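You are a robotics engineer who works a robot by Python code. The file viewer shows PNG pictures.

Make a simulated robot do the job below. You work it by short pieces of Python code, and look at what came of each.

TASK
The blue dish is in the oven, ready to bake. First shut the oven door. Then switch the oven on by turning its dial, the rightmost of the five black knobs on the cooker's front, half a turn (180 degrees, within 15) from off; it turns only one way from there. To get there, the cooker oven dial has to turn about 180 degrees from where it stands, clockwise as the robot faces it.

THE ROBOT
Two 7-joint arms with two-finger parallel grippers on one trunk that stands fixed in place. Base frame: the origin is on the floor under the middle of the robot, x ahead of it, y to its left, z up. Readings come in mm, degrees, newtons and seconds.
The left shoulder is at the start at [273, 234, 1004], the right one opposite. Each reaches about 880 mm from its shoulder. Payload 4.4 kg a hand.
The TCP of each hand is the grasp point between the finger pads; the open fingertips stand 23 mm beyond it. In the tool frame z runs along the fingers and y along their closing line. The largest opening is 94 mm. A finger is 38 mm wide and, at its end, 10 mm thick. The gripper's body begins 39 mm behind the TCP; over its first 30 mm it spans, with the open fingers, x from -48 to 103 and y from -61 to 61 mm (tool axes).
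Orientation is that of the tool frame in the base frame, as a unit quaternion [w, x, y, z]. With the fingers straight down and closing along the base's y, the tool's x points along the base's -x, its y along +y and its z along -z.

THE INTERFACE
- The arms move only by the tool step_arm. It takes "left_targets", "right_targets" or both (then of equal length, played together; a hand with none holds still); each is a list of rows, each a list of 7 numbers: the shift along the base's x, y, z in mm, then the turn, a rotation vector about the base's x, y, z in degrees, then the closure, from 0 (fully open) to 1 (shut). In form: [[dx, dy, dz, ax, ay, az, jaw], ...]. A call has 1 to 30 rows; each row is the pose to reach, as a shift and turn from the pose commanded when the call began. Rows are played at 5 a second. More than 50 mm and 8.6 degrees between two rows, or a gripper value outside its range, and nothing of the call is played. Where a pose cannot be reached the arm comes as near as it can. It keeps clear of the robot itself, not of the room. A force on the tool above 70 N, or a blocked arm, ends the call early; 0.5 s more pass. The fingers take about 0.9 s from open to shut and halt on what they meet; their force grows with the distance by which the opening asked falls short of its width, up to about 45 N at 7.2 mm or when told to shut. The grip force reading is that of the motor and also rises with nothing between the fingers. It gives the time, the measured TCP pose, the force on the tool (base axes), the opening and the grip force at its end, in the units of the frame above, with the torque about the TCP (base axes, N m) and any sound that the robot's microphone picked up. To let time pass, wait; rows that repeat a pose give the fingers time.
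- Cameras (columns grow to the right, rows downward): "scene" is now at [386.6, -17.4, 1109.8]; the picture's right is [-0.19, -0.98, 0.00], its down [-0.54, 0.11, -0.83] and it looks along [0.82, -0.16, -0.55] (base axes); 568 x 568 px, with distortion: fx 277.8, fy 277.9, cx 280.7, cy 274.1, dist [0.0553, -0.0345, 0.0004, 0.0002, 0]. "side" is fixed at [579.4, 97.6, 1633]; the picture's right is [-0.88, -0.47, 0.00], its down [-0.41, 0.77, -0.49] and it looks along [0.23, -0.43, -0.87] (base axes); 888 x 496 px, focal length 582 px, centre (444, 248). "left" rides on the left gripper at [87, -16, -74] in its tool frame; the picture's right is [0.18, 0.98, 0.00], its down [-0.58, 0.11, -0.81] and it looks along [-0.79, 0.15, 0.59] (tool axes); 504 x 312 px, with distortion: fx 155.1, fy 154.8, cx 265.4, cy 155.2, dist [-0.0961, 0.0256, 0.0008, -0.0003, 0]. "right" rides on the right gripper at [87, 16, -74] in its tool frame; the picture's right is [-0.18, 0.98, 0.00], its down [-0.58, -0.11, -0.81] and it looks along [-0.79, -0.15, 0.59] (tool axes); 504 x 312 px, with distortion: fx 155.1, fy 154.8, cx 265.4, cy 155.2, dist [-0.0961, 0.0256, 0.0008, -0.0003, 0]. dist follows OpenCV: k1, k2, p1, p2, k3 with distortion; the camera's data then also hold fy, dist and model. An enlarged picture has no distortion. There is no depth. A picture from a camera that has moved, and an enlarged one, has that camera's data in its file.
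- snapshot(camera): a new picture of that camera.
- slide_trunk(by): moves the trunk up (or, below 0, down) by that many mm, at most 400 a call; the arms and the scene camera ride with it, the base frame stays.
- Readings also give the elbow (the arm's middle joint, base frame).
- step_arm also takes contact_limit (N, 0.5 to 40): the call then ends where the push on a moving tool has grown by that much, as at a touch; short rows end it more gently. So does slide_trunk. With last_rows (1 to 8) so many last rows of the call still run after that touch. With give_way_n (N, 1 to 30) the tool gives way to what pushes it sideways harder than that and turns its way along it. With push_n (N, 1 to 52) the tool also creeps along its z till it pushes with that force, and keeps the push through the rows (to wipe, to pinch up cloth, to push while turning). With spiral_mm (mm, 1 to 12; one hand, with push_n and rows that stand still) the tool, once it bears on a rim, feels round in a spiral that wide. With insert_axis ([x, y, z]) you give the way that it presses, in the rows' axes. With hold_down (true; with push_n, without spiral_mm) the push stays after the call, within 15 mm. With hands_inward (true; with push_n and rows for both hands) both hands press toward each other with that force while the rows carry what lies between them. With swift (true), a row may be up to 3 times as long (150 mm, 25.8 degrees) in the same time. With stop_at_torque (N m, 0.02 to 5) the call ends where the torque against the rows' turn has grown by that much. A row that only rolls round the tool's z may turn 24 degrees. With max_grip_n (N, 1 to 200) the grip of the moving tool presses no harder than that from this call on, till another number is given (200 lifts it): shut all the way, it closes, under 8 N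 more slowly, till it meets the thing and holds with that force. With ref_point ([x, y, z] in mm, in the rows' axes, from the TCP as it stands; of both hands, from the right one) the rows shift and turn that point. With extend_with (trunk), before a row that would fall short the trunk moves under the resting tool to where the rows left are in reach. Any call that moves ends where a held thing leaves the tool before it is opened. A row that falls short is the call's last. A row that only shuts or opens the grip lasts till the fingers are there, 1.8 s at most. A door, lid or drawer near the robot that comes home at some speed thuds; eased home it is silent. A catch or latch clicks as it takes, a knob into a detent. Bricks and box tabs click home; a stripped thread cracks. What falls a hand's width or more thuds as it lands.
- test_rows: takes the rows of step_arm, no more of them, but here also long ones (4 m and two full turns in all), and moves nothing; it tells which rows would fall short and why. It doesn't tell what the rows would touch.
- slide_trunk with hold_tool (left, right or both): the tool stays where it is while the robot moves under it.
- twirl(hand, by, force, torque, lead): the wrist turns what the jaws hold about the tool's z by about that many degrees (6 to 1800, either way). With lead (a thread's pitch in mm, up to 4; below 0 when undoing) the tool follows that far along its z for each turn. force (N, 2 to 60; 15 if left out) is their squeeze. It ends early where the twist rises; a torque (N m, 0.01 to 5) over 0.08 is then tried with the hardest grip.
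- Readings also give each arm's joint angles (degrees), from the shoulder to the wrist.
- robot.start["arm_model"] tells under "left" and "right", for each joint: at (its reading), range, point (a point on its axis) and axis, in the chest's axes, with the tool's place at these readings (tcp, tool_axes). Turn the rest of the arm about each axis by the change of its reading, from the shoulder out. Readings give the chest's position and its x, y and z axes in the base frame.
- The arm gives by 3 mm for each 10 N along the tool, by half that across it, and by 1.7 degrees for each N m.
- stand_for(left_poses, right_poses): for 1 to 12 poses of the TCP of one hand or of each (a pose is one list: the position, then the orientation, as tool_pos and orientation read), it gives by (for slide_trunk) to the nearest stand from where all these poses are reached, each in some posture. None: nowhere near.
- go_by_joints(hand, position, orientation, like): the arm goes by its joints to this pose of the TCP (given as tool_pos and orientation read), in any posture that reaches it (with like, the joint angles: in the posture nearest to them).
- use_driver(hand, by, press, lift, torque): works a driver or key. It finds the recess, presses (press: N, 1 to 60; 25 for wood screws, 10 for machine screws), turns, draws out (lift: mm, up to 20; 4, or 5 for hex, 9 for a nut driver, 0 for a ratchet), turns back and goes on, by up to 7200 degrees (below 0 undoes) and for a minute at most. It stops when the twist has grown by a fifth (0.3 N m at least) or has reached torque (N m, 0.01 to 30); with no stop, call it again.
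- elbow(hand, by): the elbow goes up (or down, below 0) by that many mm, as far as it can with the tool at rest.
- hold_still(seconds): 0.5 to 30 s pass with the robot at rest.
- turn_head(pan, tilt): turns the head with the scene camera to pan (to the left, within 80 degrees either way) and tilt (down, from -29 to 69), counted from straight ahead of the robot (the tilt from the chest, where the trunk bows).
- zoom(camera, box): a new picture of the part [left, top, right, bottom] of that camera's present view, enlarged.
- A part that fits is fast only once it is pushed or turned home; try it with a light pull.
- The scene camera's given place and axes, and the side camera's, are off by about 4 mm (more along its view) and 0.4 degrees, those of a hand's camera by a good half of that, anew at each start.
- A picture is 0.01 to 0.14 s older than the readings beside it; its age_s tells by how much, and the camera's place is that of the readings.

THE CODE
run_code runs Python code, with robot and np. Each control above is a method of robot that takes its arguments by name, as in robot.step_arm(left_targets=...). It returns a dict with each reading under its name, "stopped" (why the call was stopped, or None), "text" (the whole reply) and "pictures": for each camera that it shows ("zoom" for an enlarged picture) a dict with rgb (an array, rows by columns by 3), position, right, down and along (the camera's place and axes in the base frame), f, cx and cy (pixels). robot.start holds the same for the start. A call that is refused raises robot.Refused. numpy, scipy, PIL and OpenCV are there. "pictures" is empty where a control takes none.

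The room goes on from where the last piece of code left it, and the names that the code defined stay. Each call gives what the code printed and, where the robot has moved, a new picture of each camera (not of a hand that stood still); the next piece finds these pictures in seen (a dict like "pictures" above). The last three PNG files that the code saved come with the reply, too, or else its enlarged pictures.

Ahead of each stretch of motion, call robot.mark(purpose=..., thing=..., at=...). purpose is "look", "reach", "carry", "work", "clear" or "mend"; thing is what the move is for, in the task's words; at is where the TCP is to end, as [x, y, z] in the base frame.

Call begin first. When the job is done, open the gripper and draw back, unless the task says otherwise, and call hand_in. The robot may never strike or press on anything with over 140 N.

Request:
begin()

```text
The code runs in /workdir/runs/start0.
t: 0.0
left_tool_pos: [626.3, 108.1, 1039.0]
left_orientation: [0.0, 0.0, 1.0, 0.0]
left_ft_force: [-1.2, 1.1, -0.3]
left_ft_torque: [0.0, 0.01, -0.03]
left_gripper_width: 94.0
left_gripper_force: 0.1
left_joint angles: [132.6, 63.3, -46.0, 118.4, -70.4, 115.2, -89.6]
left_elbow: [600.0, 415.0, 1042.6]
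right_tool_pos: [450.9, -447.1, 1006.5]
right_orientation: [0.0, 0.001, 1.0, 0.0]
right_ft_force: [-0.1, -0.2, 0.4]
right_ft_torque: [0.0, 0.0, 0.0]
right_gripper_width: 94.1
right_gripper_force: 0.0
right_joint angles: [-14.1, 81.5, 96.1, 133.3, 115.1, -115.2, 39.0]
right_elbow: [195.3, -619.7, 1008.6]
trunk travel left (down, up): [-16.0, 373.0]
chest position: [223.6, 1.8, 1006.7]
chest axes: [[0.6704, 0.0, -0.742], [0.0, 1.0, 0.0], [0.742, 0.0, 0.6704]]
head pan, tilt: [-11.2, 33.4]
at 0 s; pictures: scene, right, left, side
```

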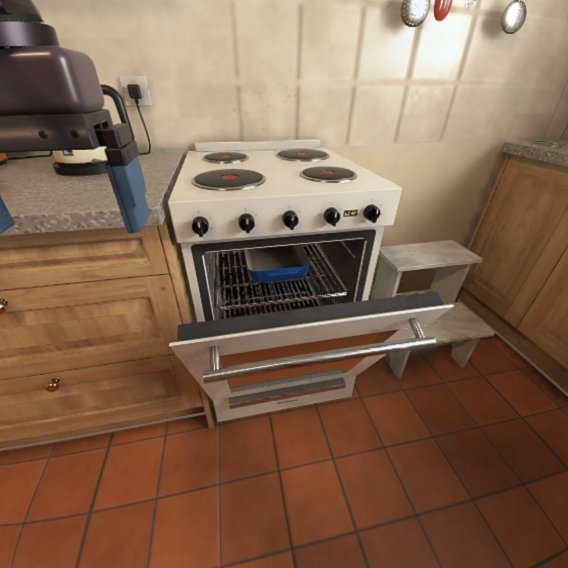

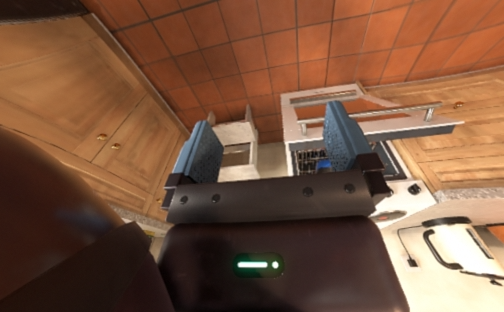

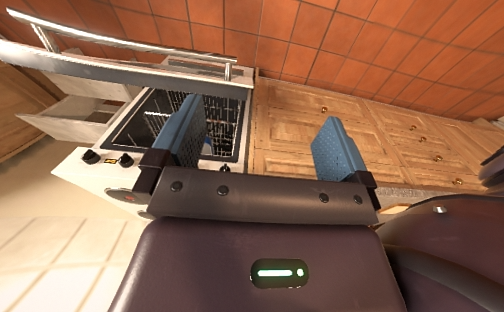

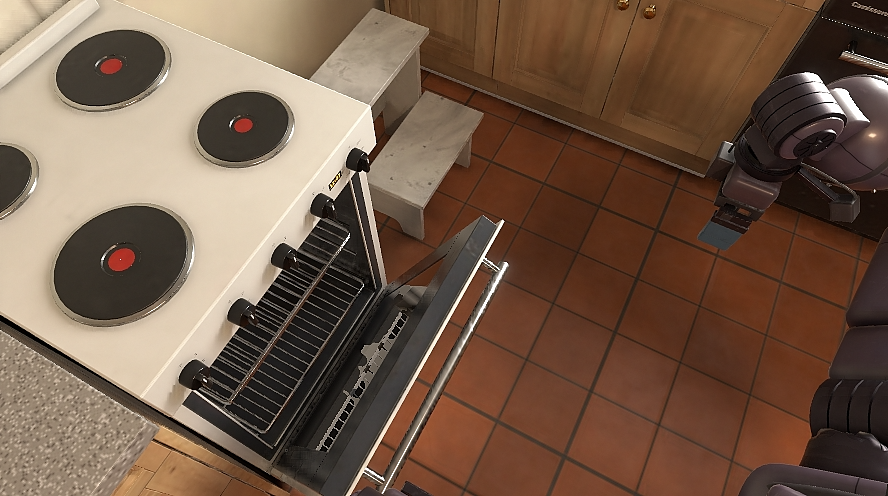

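```python
from PIL import Image
S=robot.start
print(S.keys())
for k,p in S['pictures'].items():
    print(k,{a:(b if a!='rgb' else b.shape) for a,b in p.items()})
print(S['arm_model'])
z1=robot.zoom(camera='scene',box=[160,160,460,460])
z2=robot.zoom(camera='scene',box=[320,175,410,265])
z3=robot.zoom(camera='side',box=[290,120,410,240])
for z in (z1,z2,z3):
    p=z['pictures']['zoom'];print({a:(b if a!='rgb' else b.shape) for a,b in p.items()})
```

```text
dict_keys(['stopped', 'text', 't', 'left_tool_pos', 'left_orientation', 'left_ft_force', 'left_ft_torque', 'left_gripper_width', 'left_gripper_force', 'left_joint angles', 'left_elbow', 'right_tool_pos', 'right_orientation', 'right_ft_force', 'right_ft_torque', 'right_gripper_width', 'right_gripper_force', 'right_joint angles', 'right_elbow', 'trunk travel left (down, up)', 'chest position', 'chest axes', 'head pan, tilt', 'pictures', 'arm_model'])
scene {'position': array([ 386.6,  -17.4, 1109.8]), 'right': array([-0.194, -0.981,  0.   ]), 'down': array([-0.5406,  0.1069, -0.8345]), 'along': array([ 0.8186, -0.1619, -0.551 ]), 'f': 277.8, 'cx': 280.7, 'cy': 274.1, 'fy': 277.9, 'dist': array([ 0.0553, -0.0345,  0.0004,  0.0002,  0.    ]), 'model': 'radial', 'age_s': 0.031, 'rgb': (568, 568, 3)}
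right {'position': array([ 364.2, -432.5, 1079.5]), 'right': array([ 0.1862,  0.9825, -0.0015]), 'down': array([ 0.5816, -0.109 ,  0.8061]), 'along': array([ 0.7918, -0.1509, -0.5918]), 'f': 155.1, 'cx': 265.4, 'cy': 155.2, 'fy': 154.8, 'dist': array([-0.0961,  0.0256,  0.0008, -0.0003,  0.    ]), 'model': 'radial', 'age_s': 0.047, 'rgb': (312, 504, 3)}
left {'position': array([ 541.3,   91.7, 1112.4]), 'right': array([-1.838e-01,  9.829e-01, -8.000e-04]), 'down': array([0.582 , 0.1095, 0.8058]), 'along': array([ 0.7921,  0.1477, -0.5922]), 'f': 155.1, 'cx': 265.4, 'cy': 155.2, 'fy': 154.8, 'dist': array([-0.0961,  0.0256,  0.0008, -0.0003,  0.    ]), 'model': 'radial', 'age_s': 0.028, 'rgb': (312, 504, 3)}
side {'position': array([ 579.4,   97.6, 1633. ]), 'right': array([-0.8843, -0.467 ,  0.    ]), 'down': array([-0.4081,  0.7727, -0.4862]), 'along': array([ 0.227 , -0.4299, -0.8739]), 'f': 581.8, 'cx': 444.0, 'cy': 248.0, 'age_s': 0.068, 'rgb': (496, 888, 3)}
{'left': {'at': [132.6, 63.32, -46.05, 118.4, -70.4, 115.16, -89.57], 'range': [[-66.0, 170.0], [-23.0, 147.0], [-147.0, 147.0], [2.0, 144.0], [-164.0, 164.0], [-115.0, 115.0], [-172.0, 172.0]], 'point': [[20.0, 170.8, 0.0], [36.1, 234.0, 35.0], [93.4, 295.7, 109.3], [224.3, 416.7, 304.0], [201.8, 320.9, 363.6], [126.6, 108.2, 429.5], [167.4, 108.2, 392.6]], 'axis': [[0.0, -0.9553, -0.2955], [-0.6769, -0.2175, 0.7032], [-0.5101, -0.5501, -0.6612], [0.8556, -0.403, -0.3248], [0.3199, 0.9051, -0.2803], [0.6704, -0.0072, 0.742], [-0.742, 0.0001, 0.6704]], 'slides': [False, False, False, False, False, False, False], 'tcp': [246.8, 108.2, 320.9], 'tool_axes': [[-0.6704, -0.0003, -0.742], [-0.0002, 1.0, -0.0003], [0.742, -0.0001, -0.6704]]}, 'right': {'at': [-14.09, 81.5, 96.06, 133.31, 115.06, -115.17, 38.96], 'range':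 [[-66.0, 170.0], [-23.0, 147.0], [-147.0, 147.0], [2.0, 144.0], [-164.0, 164.0], [-115.0, 115.0], [-172.0, 172.0]], 'point': [[20.0, -170.8, 0.0], [14.7, -244.6, 0.6], [2.8, -355.2, -14.6], [-21.2, -618.1, -18.9], [-3.8, -581.1, 88.6], [33.1, -447.5, 278.4], [73.9, -447.6, 241.6]], 'axis': [[0.0, -0.9553, 0.2955], [-0.9699, 0.072, 0.2326], [-0.1056, -0.9852, -0.1353], [-0.9876, 0.088, 0.1297], [0.1567, 0.5685, 0.8076], [0.4208, -0.7782, 0.4662], [0.7421, -0.0003, -0.6703]], 'slides': [False, False, False, False, False, False, False], 'tcp': [153.3, -447.6, 169.8], 'tool_axes': [[-0.6703, 0.001, -0.7421], [0.0009, 1.0, 0.0005], [0.7421, -0.0003, -0.6703]]}}
{'position': array([ 386.6,  -17.4, 1109.8]), 'right': array([-0.194, -0.981,  0.   ]), 'down': array([-0.5406,  0.1069, -0.8345]), 'along': array([ 0.8186, -0.1619, -0.551 ]), 'f': 533.8, 'cx': 229.5, 'cy': 217.2, 'age_s': 0.031, 'rgb': (568, 568, 3)}
{'position': array([ 386.6,  -17.4, 1109.8]), 'right': array([-0.194, -0.981,  0.   ]), 'down': array([-0.5406,  0.1069, -0.8345]), 'along': array([ 0.8186, -0.1619, -0.551 ]), 'f': 1765.6, 'cx': -246.4, 'cy': 625.3, 'age_s': 0.031, 'rgb': (568, 568, 3)}
{'position': array([ 579.4,   97.6, 1633. ]), 'right': array([-0.8843, -0.467 ,  0.    ]), 'down': array([-0.4081,  0.7727, -0.4862]), 'along': array([ 0.227 , -0.4299, -0.8739]), 'f': 2404.6, 'cx': 832.5, 'cy': 529.1, 'age_s': 0.068, 'rgb': (496, 888, 3)}
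at 0 s; pictures: 002_zoom.png, 003_zoom.png, 004_zoom.png
```

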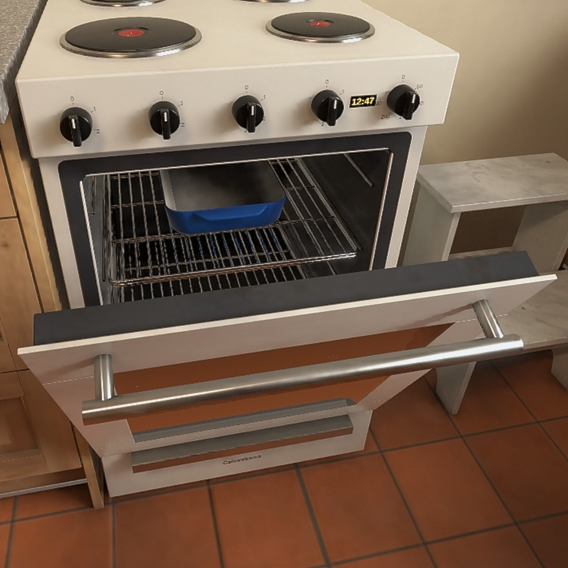

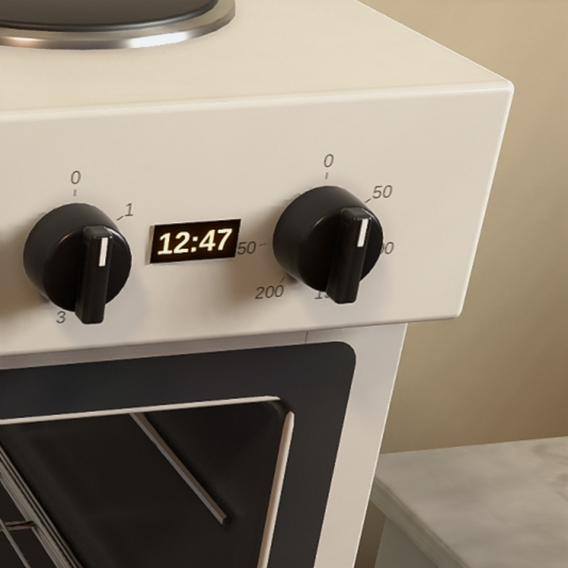

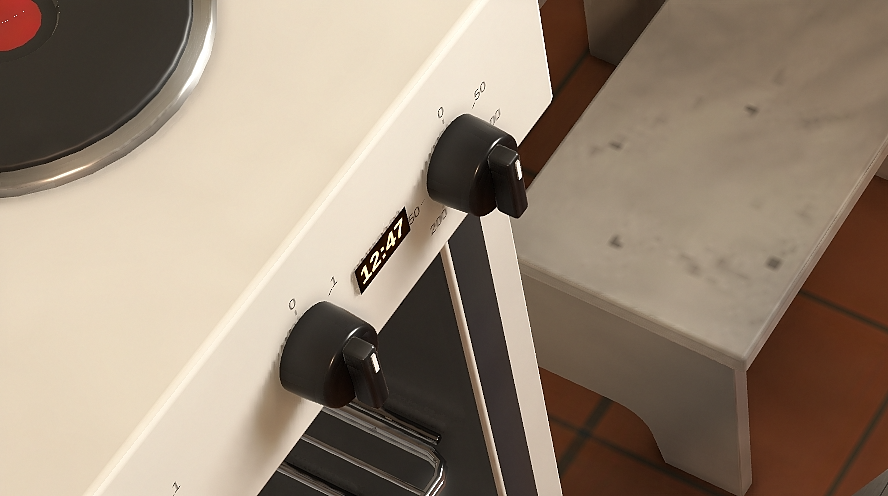

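```python
import cv2
def ray(p,uv):
    u,v=uv
    if 'dist' in p:
        K=np.array([[p['f'],0,p['cx']],[0,p['fy'],p['cy']],[0,0,1]])
        x,y=cv2.undistortPoints(np.array([[[u,v]]],float),K,np.array(p['dist']))[0,0]
    else:
        x,y=(u-p['cx'])/p['f'],(v-p['cy'])/p['f']
    d=x*p['right']+y*p['down']+p['along']
    return np.array(p['position']),d/np.linalg.norm(d)
def tri(*obs):
    A=np.zeros((3,3));b=np.zeros(3);rs=[ray(p,uv) for p,uv in obs]
    for o,d in rs:
        M=np.eye(3)-np.outer(d,d);A+=M;b+=M@o
    X=np.linalg.solve(A,b)
    return X.round(1),[round(float(np.linalg.norm(np.cross(X-o,d))),1) for o,d in rs]
def proj(p,X):
    d=np.array(X,float)-p['position'];c=np.array([d@p['right'],d@p['down'],d@p['along']])
    if 'dist' in p:
        K=np.array([[p['f'],0,p['cx']],[0,p['fy'],p['cy']],[0,0,1]])
        return cv2.projectPoints(c[None],np.zeros(3),np.zeros(3),K,np.array(p['dist']))[0][0,0]
    return np.array([p['cx']+p['f']*c[0]/c[2],p['cy']+p['f']*c[1]/c[2]])
Z1,Z2,Z3=[z['pictures']['zoom'] for z in (z1,z2,z3)]
Z4=robot.zoom(camera='side',box=[360,190,560,320])['pictures']['zoom']
Z5=robot.zoom(camera='side',box=[130,330,430,496])['pictures']['zoom']
Z6=robot.zoom(camera='left',box=[0,0,290,220])['pictures']['zoom']
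```

```text
at 0 s; pictures: 005_zoom.png, 006_zoom.png, 007_zoom.png
```

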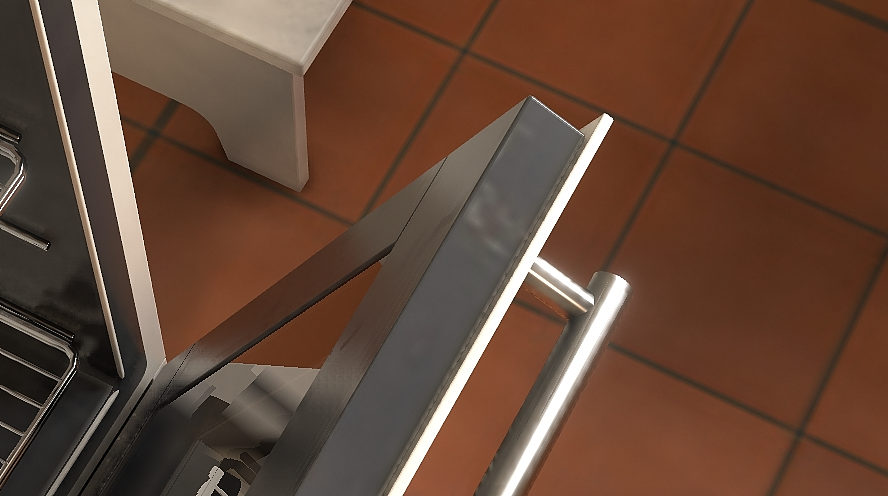

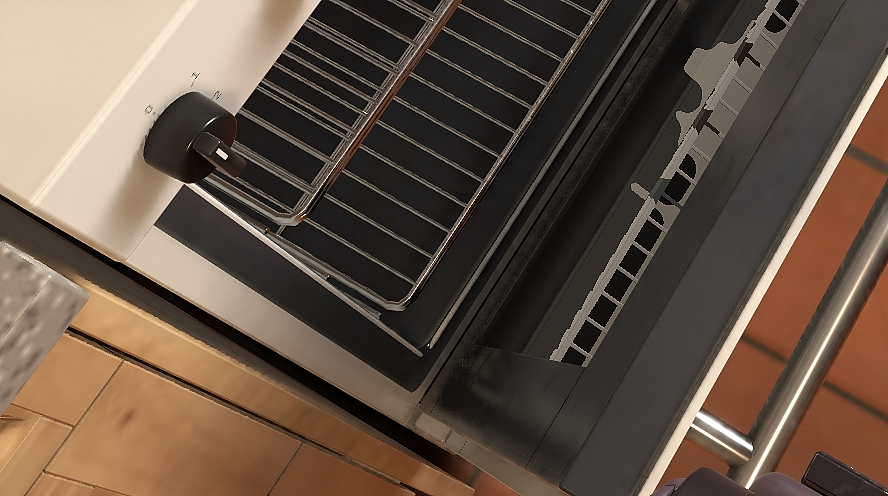

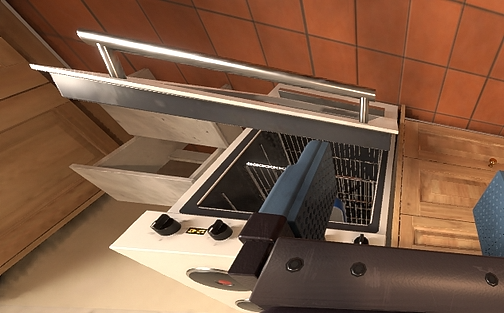

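```python
P=S['pictures']
Z7=robot.zoom(camera='scene',box=[380,275,470,365])['pictures']['zoom']
Z8=robot.zoom(camera='scene',box=[155,310,275,430])['pictures']['zoom']
Z9=robot.zoom(camera='scene',box=[160,185,250,275])['pictures']['zoom']
print('dial white top',tri((Z2,(364,221)),(Z3,(517,161))))
print('dial white bot',tri((Z2,(361,246)),(Z3,(520.5,179))))
print('k4 white top',tri((Z2,(104,239)),(Z3,(373,354))))
print('dial 0',tri((Z2,(328.5,160.5)),(Z3,(440.5,112.5))))
print('k4 0',tri((Z2,(75.5,177)),(Z3,(292,304))))
print('clock TL',tri((Z2,(154,225)),(Z3,(354,273))))
print('clock TR',tri((Z2,(241,219)),(Z3,(405,207))))
print('clock BR',tri((Z2,(235,257)),(Z3,(411,229))))
print('clock BL',tri((Z2,(150,264)),(Z3,(362,294))))
print('panel BR',tri((Z2,(460,316)),(Z3,(552,98))))
print('door R corner',tri((Z1,(556,276)),(Z4,(611,117))))
print('door inner R corner',tri((Z1,(525,251)),(Z4,(530,96))))
print('handle R end',tri((Z1,(520,344)),(Z4,(612,278))))
```

```text
dial white top (array([ 965.6, -365.5,  871.8]), [0.5, 0.5])
dial white bot (array([ 964.3, -364.9,  862.4]), [0.2, 0.2])
k4 white top (array([ 965.6, -262.4,  872.4]), [0.1, 0.1])
dial 0 (array([ 998.5, -364.8,  884. ]), [0.1, 0.1])
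k4 0 (array([ 998.8, -261.8,  884.2]), [0.3, 0.3])
clock TL (array([ 997.2, -295.2,  863.5]), [0.3, 0.3])
clock TR (array([ 997. , -331.1,  863.4]), [0.1, 0.1])
clock BR (array([ 997.5, -331.6,  847.7]), [0.1, 0.1])
clock BL (array([ 997.6, -296.1,  847.5]), [0.1, 0.1])
panel BR (array([1000. , -438.2,  812.7]), [0.1, 0.1])
door R corner (array([ 740. , -432.3,  754.9]), [0.7, 0.7])
door inner R corner (array([ 776.8, -420.9,  761.7]), [0.8, 0.8])
handle R end (array([ 712. , -389.3,  693.1]), [0.9, 0.9])
at 0 s; pictures: 008_zoom.png, 009_zoom.png, 010_zoom.png
```

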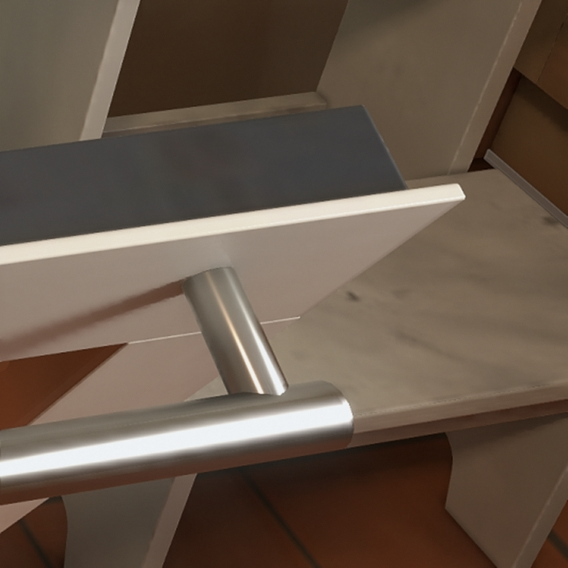

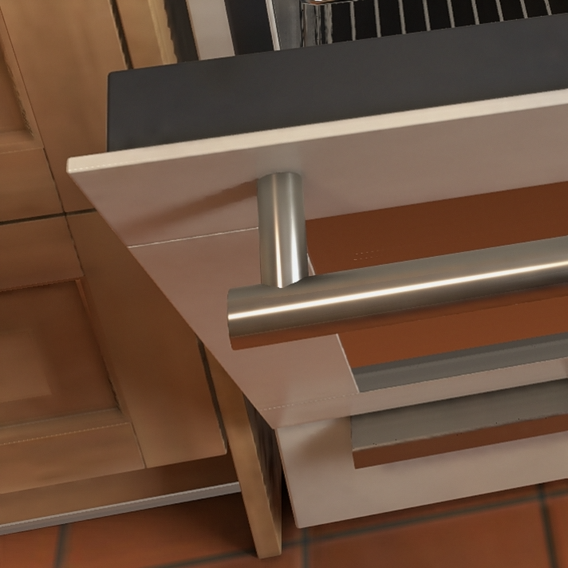

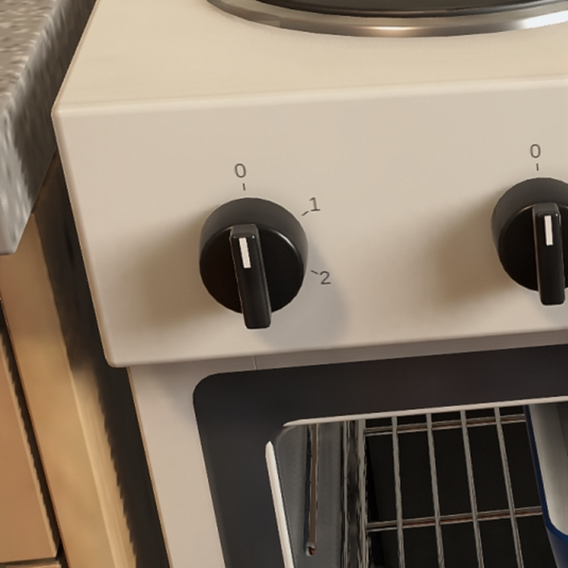

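```python
print('k1 0',tri((Z9,(240,171)),(Z5,(149.5,110))))
print('k1 white top',tri((Z9,(243,238)),(Z5,(218,151))))
print('panel BL',tri((Z9,(109,364)),(Z5,(123,261))))
print('panel TL',tri((Z9,(55,110)),(Z5,(31,205))))
print('door R corner',tri((Z7,(464,196)),(Z4,(612,120))))
print('door inner R corner',tri((Z7,(362,105)),(Z4,(530,96))))
print('door inner L corner',tri((Z8,(109,72)),(Z5,(560,486))))
print('handle R end',tri((Z7,(340,415)),(Z4,(611,279))))
print('handle L end',tri((Z8,(229,319)),(Z6,(375,94))))
print('door L corner',tri((Z8,(68,170)),(Z6,(398,131))))
def onplane(p,uv,ax,val):
    o,d=ray(p,uv);return (o+d*(val-o[ax])/d[ax]).round(1)
for y in (115,118,121):
    print(y,'door L top',onplane(Z8,(68,171),1,y),'mid',onplane(Z8,(129,246),1,y),'bot',onplane(Z8,(274,428),1,y),'drawer bottom',onplane(Z8,(298,527),1,y))
for y in (-430,-433,-436):
    print(y,'door R top',onplane(Z7,(464,196),1,y),'mid',onplane(Z7,(300,318),1,y),'bot',onplane(Z1,(374,408),1,y),'drawer bottom',onplane(Z1,(363,449),1,y))
Z10=robot.zoom(camera='scene',box=[310,330,400,420])['pictures']['zoom']
Z11=robot.zoom(camera='right',box=[270,60,480,220])['pictures']['zoom']
```

```text
k1 0 (array([999.5,  48.1, 884.2]), [1.6, 1.6])
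k1 white top (array([966.2,  47.6, 873. ]), [1.8, 1.8])
panel BL (array([1002.1,  106.3,  813.5]), [1.7, 1.7])
panel TL (array([1002.8,  105.2,  908.8]), [1.6, 1.6])
door R corner (array([ 739. , -432.3,  753.3]), [0.3, 0.3])
door inner R corner (array([ 776.4, -420.7,  762.8]), [0.3, 0.3])
door inner L corner (array([778.1,  91.7, 761.9]), [2.1, 2.1])
handle R end (array([ 712.1, -388.4,  693.6]), [0.9, 0.9])
handle L end (array([709.5,  51.6, 701. ]), [1.9, 1.9])
door L corner (array([744. , 100.8, 751.4]), [1.9, 1.9])
115 door L top [780.7 115.  712.2] mid [827.9 115.  611.3] bot [1057.   115.   113.5] drawer bottom [1063.5  115.   -45. ]
118 door L top [789.7 118.  703.2] mid [837.9 118.  600. ] bot [1072.2  118.    91. ] drawer bottom [1078.9  118.   -71.2]
121 door L top [798.6 121.  694.2] mid [847.9 121.  588.7] bot [1087.4  121.    68.4] drawer bottom [1094.2  121.   -97.3]
-430 door R top [ 737.3 -430.   755.1] mid [ 777.8 -430.   665.5] bot [ 993.8 -430.   209.6] drawer bottom [ 998.8 -430.    65.4]
-433 door R top [ 739.9 -433.   752.5] mid [ 780.7 -433.   662.3] bot [ 998.2 -433.   203. ] drawer bottom [1003.2 -433.    57.8]
-436 door R top [ 742.4 -436.   749.9] mid [ 783.5 -436.   659. ] bot [1002.7 -436.   196.5] drawer bottom [1007.7 -436.    50.2]
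at 0 s; pictures: 011_zoom.png, 012_zoom.png
```

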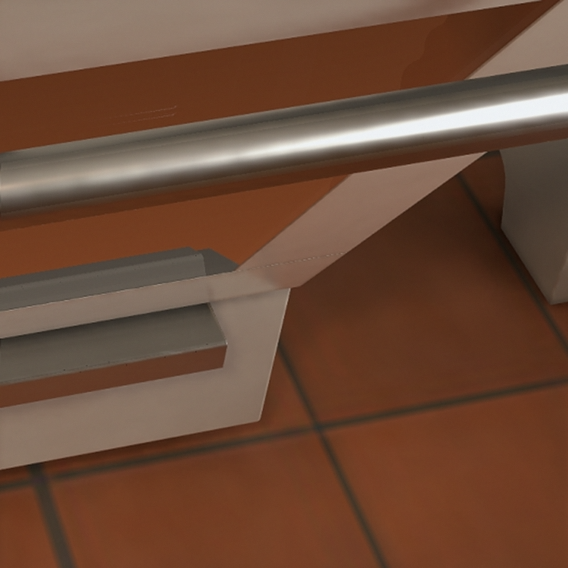

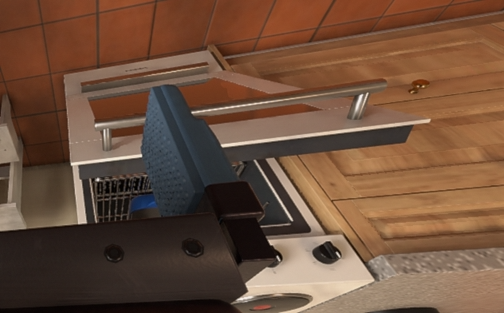

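```python
from scipy.spatial.transform import Rotation as Rot, Slerp
from scipy.optimize import least_squares
Za=robot.zoom(camera='scene',box=[352,193,392,233])['pictures']['zoom']
Zb=robot.zoom(camera='side',box=[335,140,385,180])['pictures']['zoom']
M=S['arm_model']['right']
Cp=np.array(S['chest position']);Ca=np.array(S['chest axes']).T
def fk(q):
    R=np.eye(3);t=np.zeros(3);pts=[]
    for i in range(7):
        a=np.array(M['axis'][i]);p=np.array(M['point'][i])
        pts.append(Cp+Ca@(R@p+t))
        Ri=Rot.from_rotvec(a/np.linalg.norm(a)*np.radians(q[i]-M['at'][i])).as_matrix()
        t=R@(p-Ri@p)+t;R=R@Ri
    return Cp+Ca@(R@np.array(M['tcp'])+t),Ca@R@np.array(M['tool_axes']).T,pts
def ori(pitch,roll,yaw=0):
    # pitch: degrees below level; roll 0 = camera under the hand, +90 = camera on the left
    R0=Rot.from_matrix(np.array([[0,0,-1],[0,1,0],[1,0,0]]).T)
    return Rot.from_euler('z',yaw,degrees=True)*Rot.from_euler('y',pitch,degrees=True)*Rot.from_euler('x',roll,degrees=True)*R0
lo,hi=np.array(M['range']).T
def ik(p,R,q0,w=0.02):
    def f(q):
        pp,RR,_=fk(q)
        return np.r_[pp-p,300*(Rot.from_matrix(RR)*R.inv()).as_rotvec(),w*(q-q0)]
    r=least_squares(f,np.clip(q0,lo+.1,hi-.1),bounds=(lo,hi));return r.x,np.linalg.norm(r.fun[:6])
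print(fk(M['at'])[:2])
for roll in (-90,90):
    q=np.array(M['at']);p0=np.array(S['right_tool_pos'])
    for s in np.linspace(0,1,21)[1:]:
        q,e=ik(p0+(np.array([711,-290,695])-p0)*s,ori(90-80*s,roll*s),q)
    print(roll,q.round(),round(e,1),fk(q)[2][3].round())
    for s in np.linspace(0,1,11)[1:]:
        q,e=ik(np.array([711,-290,695])*(1-s)+s*np.array([953,-365,856]),ori(10-10*s,roll),q)
    print('  dial',q.round(),round(e,1),fk(q)[2][3].round())
```

```text
(array([ 452.36392, -445.8    , 1006.78532]), array([[-1.00000732e+00,  9.74360000e-04,  1.41240000e-04],
       [ 1.00000000e-03,  1.00000000e+00, -3.00000000e-04],
       [-1.41240000e-04, -3.32600000e-04, -1.00000732e+00]]))
-90 [-66. 137.  65. 116. -32. -76.  44.] 0.0 [ 484. -516.  978.]
  dial [-51. 139.  73.  80. -30. -41.  49.] 0.0 [ 513. -489. 1023.]
90 [-66. 128.  89. 120.  10. -55. 172.] 175.8 [ 451. -545. 1015.]
  dial [-66. 140. 108.  76.   8. -27. 172.] 84.8 [ 506. -496.  989.]
at 0 s; pictures: 013_zoom.png, 014_zoom.png
```

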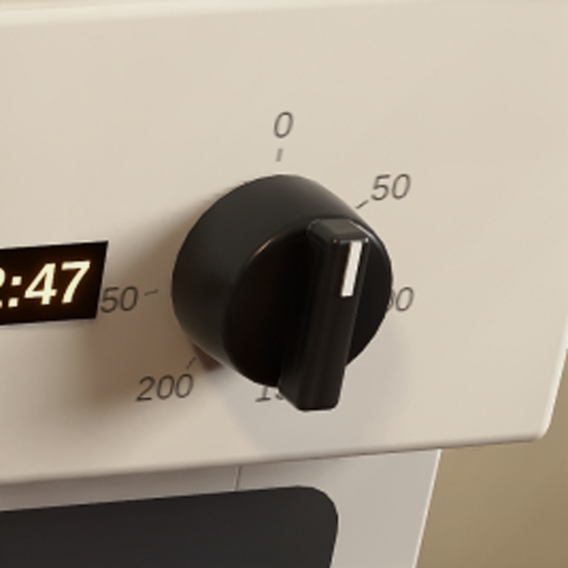

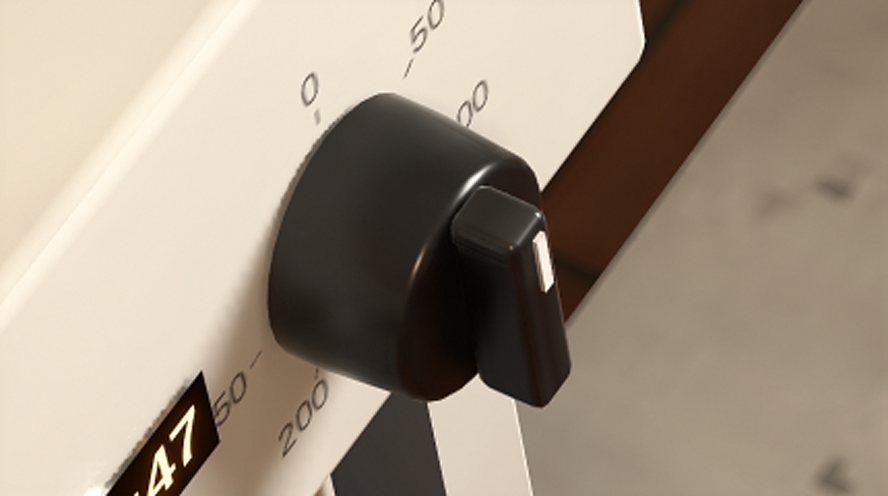

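```python
print('0',tri((Za,(283,125)),(Zb,(310,89))))
print('tick0',tri((Za,(279,155)),(Zb,(318,117))))
print('tick50',tri((Za,(362,204)),(Zb,(409,68))))
print('tick250',tri((Za,(151,293)),(Zb,(255,360))))
print('white top',tri((Za,(355,241)),(Zb,(540,233))))
print('white bot',tri((Za,(348,296)),(Zb,(550,290))))
print('ridge bot',tri((Za,(319,409)),(Zb,(557,393))))
print('ridge top back L',tri((Za,(308,224)),(Zb,(453,222))))
print('ridge top back R',tri((Za,(342,219)),(Zb,(483,185))))
def overlay(p,curves,name):
    im=np.ascontiguousarray(p['rgb']).copy()
    for c in curves:
        pts=np.array([proj(p,X) for X in c]).round().astype(np.int32)
        cv2.polylines(im,[pts],False,(0,255,0),1)
    Image.fromarray(im).save(name)
a=np.linspace(0,2*np.pi,60)
circ=lambda x,r,y=-365,z=856:[(x,y+r*np.cos(t),z+r*np.sin(t)) for t in a]
cs=[circ(998,20.5),circ(977,19),[(965,-360.5,875),(965,-369.5,875),(965,-369.5,837),(965,-360.5,837),(965,-360.5,875)]]
overlay(Za,cs,'a.png');overlay(Zb,cs,'b.png')
def q2R(q):return Rot.from_quat([q[1],q[2],q[3],q[0]])
def mkrows(p0,R0,poses):
    return [[*map(float,np.array(p)-p0),*map(float,(R*R0.inv()).as_rotvec(degrees=True)),float(j)] for p,R,j in poses]
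def steps(rows):
    r=np.array([[0]*7]+rows);RR=Rot.from_rotvec(r[:,3:6],degrees=True)
    return np.linalg.norm(np.diff(r[:,:3],axis=0),axis=1).max().round(1),np.degrees((RR[1:]*RR[:-1].inv()).magnitude()).max().round(1)
def bez(pts,s):
    pts=[np.array(p,float) for p in pts]
    while len(pts)>1: pts=[a*(1-s)+b*s for a,b in zip(pts,pts[1:])]
    return pts[0]
def ease(n,k=3):
    v=np.minimum(np.minimum(np.arange(1,n+1),np.arange(n,0,-1)),k).astype(float);return np.cumsum(v)/v.sum()
p0=np.array(S['right_tool_pos']);R0=q2R(S['right_orientation'])
for pitch in (0,10,20):
  for yy in (-290,-240):
    R1=ori(pitch,-90);d=R1.apply([0,0,1]);H=np.array([711,yy,695.]);pre=H-60*d
    sl=Slerp([0,1],Rot.concatenate([R0,R1]))
    rows=mkrows(p0,R0,[(bez([p0,[560,-400,780],pre],s),sl(s),0.45*s) for s in ease(18)])
    print(pitch,yy,steps(rows),robot.test_rows(right_targets=rows)['text'])
```

```text
0 (array([ 998.6, -364.9,  883.9]), [0.2, 0.2])
tick0 (array([ 998.4, -365.1,  878. ]), [0.1, 0.1])
tick50 (array([ 998.3, -384.7,  866.8]), [0.1, 0.1])
tick250 (array([ 998.5, -342.8,  851.5]), [0.1, 0.1])
white top (array([ 965.1, -365.2,  872.9]), [0.4, 0.4])
white bot (array([ 964.2, -364.8,  862.3]), [0.2, 0.2])
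ridge bot (array([ 965.9, -364.5,  838.9]), [0.2, 0.2])
ridge top back L (array([ 976.5, -361.6,  872.4]), [0.5, 0.5])
ridge top back R (array([ 975.8, -368.2,  873.1]), [0.6, 0.6])
0 -290 (np.float64(30.6), np.float64(7.5)) right hand would fall short: row 4, 5, 6, 7, 8, 9, 10, 11, 12, 13, 14, 15, 16, 17, 18 (row 4: joint 4 at its end (1 is at the shoulder); short by 6.0 mm and 2.0 degrees; another posture of the arm reaches the last pose; with extend_with the robot looks for a place from which the rows are in reach)
0 -240 (np.float64(30.7), np.float64(7.5)) right hand would fall short: row 4, 5, 6, 7, 8, 9, 10, 11, 12, 13, 14, 15, 16, 17, 18 (row 4: joint 4 at its end (1 is at the shoulder); short by 8.0 mm and 2.0 degrees; another posture of the arm reaches the last pose; with extend_with the robot looks for a place from which the rows are in reach)
10 -290 (np.float64(30.5), np.float64(7.2)) right hand would fall short: row 5, 6, 7, 8, 9, 10, 11, 12, 13, 14, 15, 16, 17, 18 (row 5: joint 4 at its end (1 is at the shoulder); short by 25.0 mm and 6.0 degrees; another posture of the arm reaches the last pose; with extend_with the robot looks for a place from which the rows are in reach)
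10 -240 (np.float64(30.6), np.float64(7.2)) right hand would fall short: row 5, 6, 7, 8, 9, 10, 11, 12, 13, 14, 15, 16, 17, 18 (row 5: joint 4 at its end (1 is at the shoulder); short by 28.0 mm and 7.0 degrees; another posture of the arm reaches the last pose; with extend_with the robot looks for a place from which the rows are in reach)
20 -290 (np.float64(30.4), np.float64(6.8)) right hand would fall short: row 5, 6, 7, 8, 9, 10, 11, 12, 13, 14, 15, 16, 17, 18 (row 5: joint 4 at its end (1 is at the shoulder); short by 10.0 mm and 2.0 degrees; another posture of the arm reaches the last pose; with extend_with the robot looks for a place from which the rows are in reach)
20 -240 (np.float64(30.5), np.float64(6.8)) right hand would fall short: row 5, 6, 7, 8, 9, 10, 11, 12, 13, 14, 15, 16, 17, 18 (row 5: joint 4 at its end (1 is at the shoulder); short by 14.0 mm and 4.0 degrees; another posture of the arm reaches the last pose; with extend_with the robot looks for a place from which the rows are in reach)
at 0 s; pictures: scene, side, a.png, b.png
```

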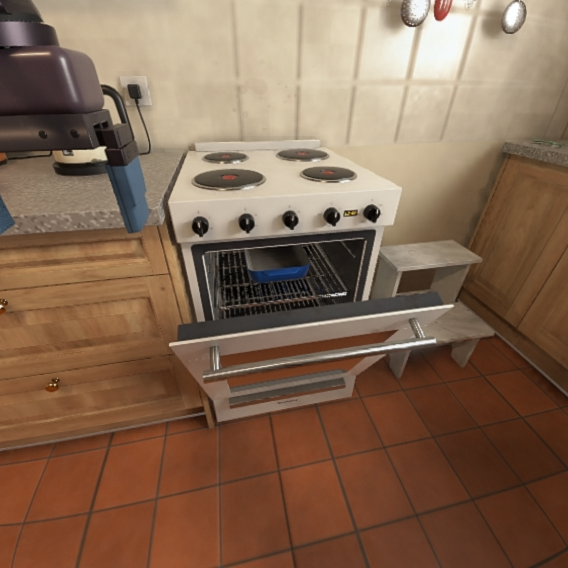

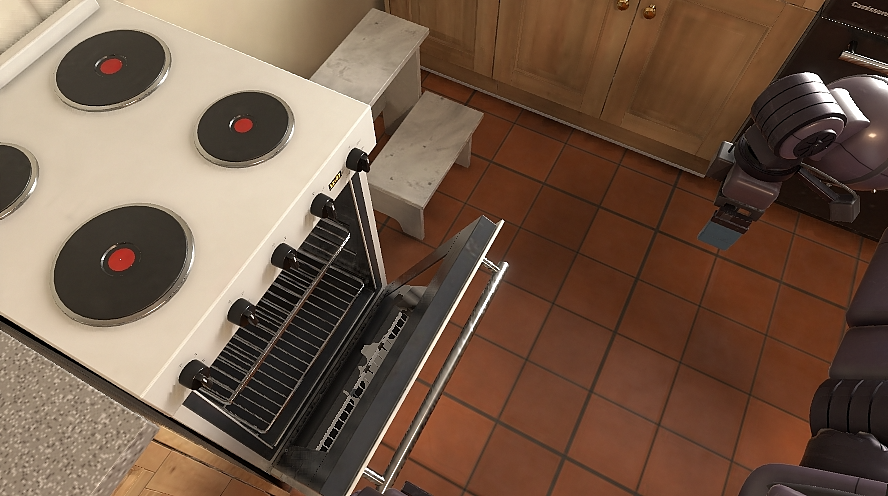

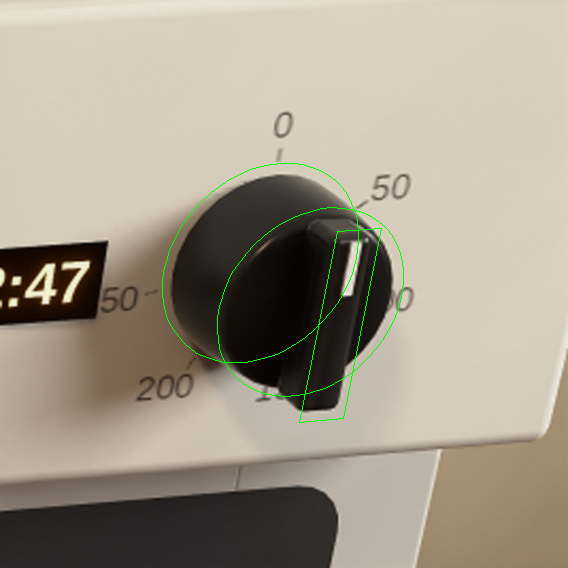

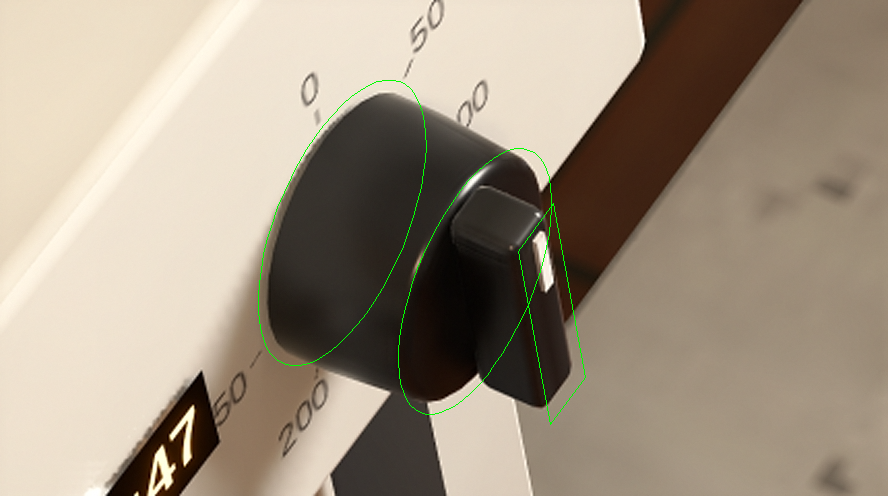

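```python
def reach_poses(pitch,yy,n=20,pw=1.6,c=(560,-420,760),yaw=0,back=60):
    R1=ori(pitch,-90,yaw);d=R1.apply([0,0,1]);H=np.array([711,yy,695.]);pre=H-back*d
    sl=Slerp([0,1],Rot.concatenate([R0,R1]))
    out=[]
    for s in ease(n):
        sp=1-(1-s)**1.3
        out.append((bez([p0,c,pre],sp),sl(min(1,s**pw)),0.45*s))
    return out
for pitch in (5,15,25):
  for yy in (-310,-250):
   for pw in (1.3,1.8):
    rows=mkrows(p0,R0,reach_poses(pitch,yy,24,pw))
    print(pitch,yy,pw,steps(rows),robot.test_rows(right_targets=rows)['text'])
```

```text
5 -310 1.3 (np.float64(29.7), np.float64(6.8)) every row is in reach
5 -310 1.8 (np.float64(29.7), np.float64(9.1)) every row is in reach
5 -250 1.3 (np.float64(29.7), np.float64(6.8)) every row is in reach
5 -250 1.8 (np.float64(29.7), np.float64(9.1)) every row is in reach
15 -310 1.3 (np.float64(29.6), np.float64(6.5)) every row is in reach
15 -310 1.8 (np.float64(29.6), np.float64(8.6)) every row is in reach
15 -250 1.3 (np.float64(29.7), np.float64(6.5)) every row is in reach
15 -250 1.8 (np.float64(29.7), np.float64(8.6)) every row is in reach
25 -310 1.3 (np.float64(29.5), np.float64(6.2)) every row is in reach
25 -310 1.8 (np.float64(29.5), np.float64(8.3)) every row is in reach
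25 -250 1.3 (np.float64(29.6), np.float64(6.2)) every row is in reach
25 -250 1.8 (np.float64(29.6), np.float64(8.3)) every row is in reach
at 0 s; pictures: scene, side
```

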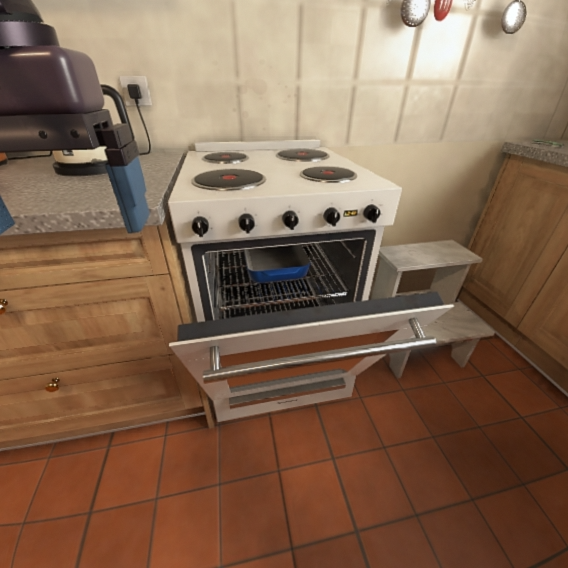

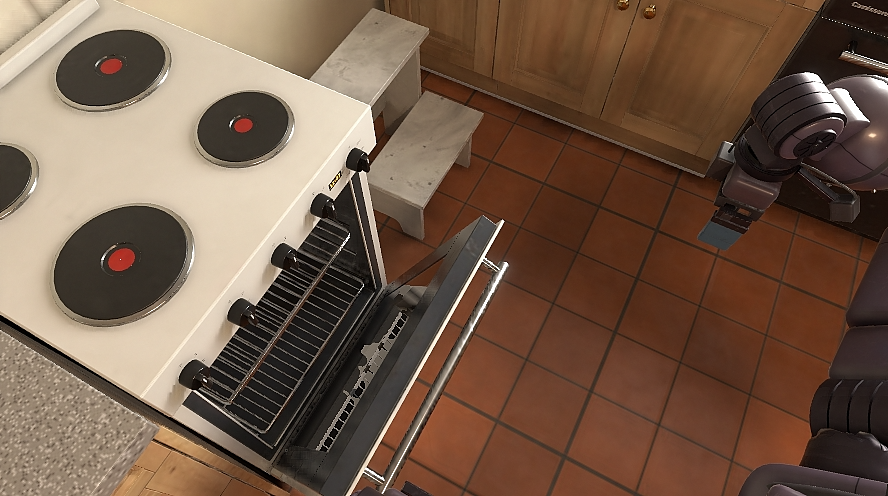

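```python
H=np.array([712,-300,694.]);hinge=np.array([1002,-300,205.])
def arc(a,H=H,pitch=5):
    return hinge+Rot.from_euler('y',a,degrees=True).apply(H-hinge),ori(pitch+a,-90)
rp=reach_poses(5,-300,21,1.3,back=55)
full=rp[1::2]+[rp[-1]]+[(*arc(a),1) for a in (0,8,16,25)]+[([890,-305,800],ori(25,-90),.5),([910,-365,855],ori(0,-180),.6),([952,-365,855],ori(0,-180),.6)]+[([952,-365,855],ori(0,r),.6) for r in (-120,-60,0,10)]
t=robot.test_rows(right_targets=mkrows(p0,R0,full))['text'];print(t,arc(25)[0])
rows=mkrows(p0,R0,rp);print(steps(rows))
t2=robot.test_rows(right_targets=rows)['text'];print(t2)
if 'every row' in t and 'every row' in t2:
    robot.mark(purpose='reach',thing='oven door handle',at=H.tolist())
    r=robot.step_arm(right_targets=rows);print(r['text'])
    cp,cR=rp[-1][0],rp[-1][1]
```

```text
right hand would fall short: row 17, 18, 19 (row 17: joint 1, 5 at its end (1 is at the shoulder); short by 27.0 mm and 92.0 degrees; another posture of the arm reaches the last pose; with extend_with the robot looks for a place from which the rows are in reach) [ 945.83107175 -300.          770.74380377]
(np.float64(34.0), np.float64(7.8))
every row is in reach
at 0 s; pictures: scene, side
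```

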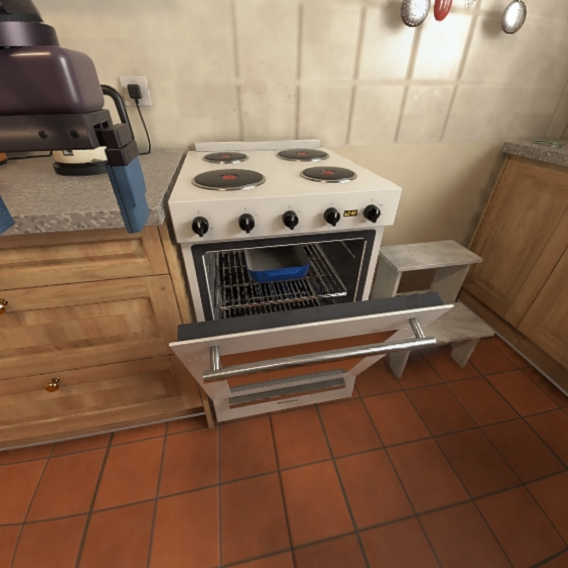

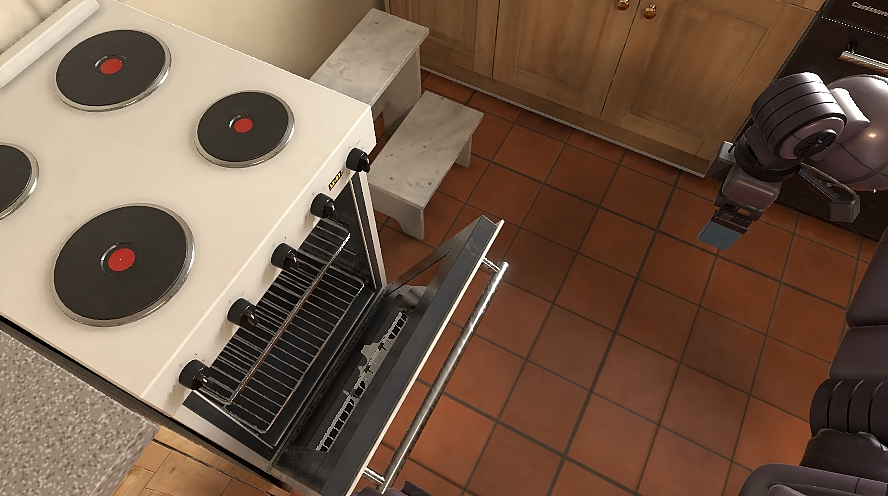

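```python
def mkrows(p0,R0,poses):
    out=[];prev=np.zeros(3)
    for p,R,j in poses:
        v=(R*R0.inv()).as_rotvec(degrees=True);n=np.linalg.norm(v)
        if n>1e-6:
            w=v*(n-360)/n
            if np.linalg.norm(w-prev)<np.linalg.norm(v-prev): v=w
        prev=v;out.append([*map(float,np.array(p)-p0),*map(float,v),float(j)])
    return out
t=robot.test_rows(right_targets=mkrows(p0,R0,full))['text'];print(t)
if 'every row' in t:
    robot.mark(purpose='reach',thing='oven door handle',at=H.tolist())
    r=robot.step_arm(right_targets=rows);print(r['text'])
    cp,cR=rp[-1][0],rp[-1][1]
```

```text
every row is in reach
t: 5.0
left_tool_pos: [626.3, 108.1, 1039.0]
left_orientation: [0.0, 0.0, 1.0, 0.0]
left_ft_force: [-0.8, 0.2, 0.2]
left_ft_torque: [-0.01, 0.02, -0.02]
left_gripper_width: 94.0
left_gripper_force: 0.1
left_joint angles: [132.6, 63.3, -46.0, 118.4, -70.4, 115.2, -89.6]
left_elbow: [600.0, 415.0, 1042.6]
right_tool_pos: [657.3, -301.1, 698.9]
right_orientation: [-0.48, 0.521, -0.52, 0.477]
right_ft_force: [0.1, -0.7, 0.6]
right_ft_torque: [0.01, 0.01, -0.02]
right_gripper_width: 50.9
right_gripper_force: 0.1
right_joint angles: [-51.1, 141.8, 38.8, 122.7, -34.9, -93.3, 54.3]
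right_elbow: [514.9, -487.7, 1005.4]
right joints allow a turn about the tool's z of: [120.0, -230.0]
trunk travel left (down, up): [-16.0, 373.0]
chest position: [223.6, 1.8, 1006.7]
chest axes: [[0.6704, 0.0, -0.742], [0.0, 1.0, 0.0], [0.742, 0.0, 0.6704]]
head pan, tilt: [-11.2, 33.4]
at 5 s; pictures: scene, right, side
```

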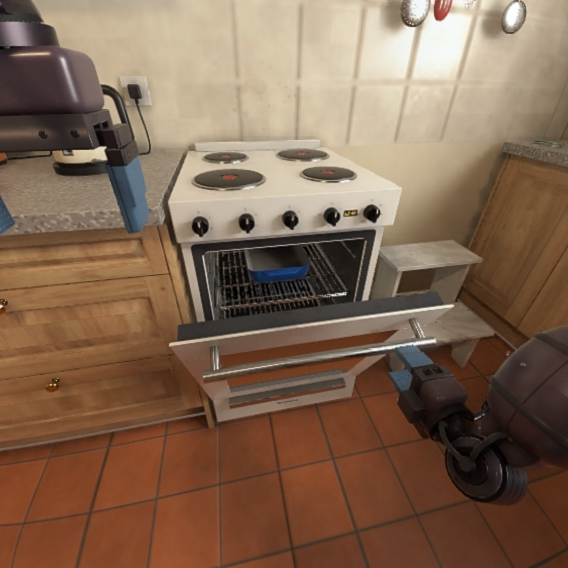

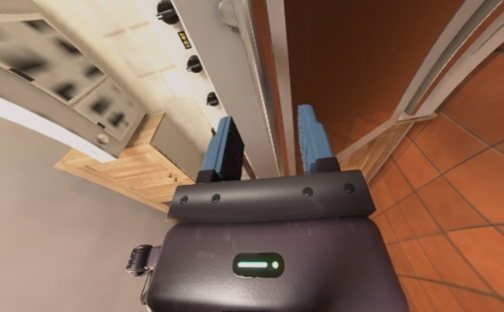

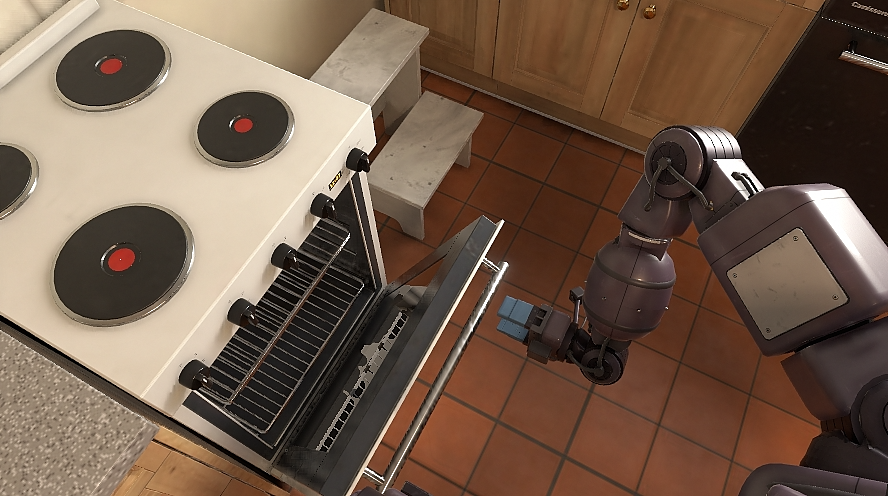

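```python
Zr=robot.zoom(camera='right',box=[120,0,400,180])['pictures']['zoom']
Zs=robot.zoom(camera='side',box=[430,250,590,350])['pictures']['zoom']
Zc=robot.zoom(camera='scene',box=[370,310,460,400])['pictures']['zoom']
tp=np.array(r['right_tool_pos']);tR=q2R(r['right_orientation'])
def fing(tp,tR,w):
    return [[tp+tR.apply(v) for v in [(-19,s*w/2,0),(-19,s*w/2,23),(19,s*w/2,23),(19,s*w/2,0)]] for s in (-1,1)]
cs=[[(712,y,694) for y in np.linspace(-388,52,30)]]+[[(712+11*np.cos(t),y,694+11*np.sin(t)) for t in a] for y in (-388,-300,52)]+fing(tp,tR,50.9)
overlay(Zr,cs,'a.png');overlay(Zs,cs,'b.png');overlay(Zc,cs,'c.png')
Image.open('a.png').resize((1008,624),Image.LANCZOS).save('a.png')
```

```text
at 5 s; pictures: b.png, c.png, a.png
```

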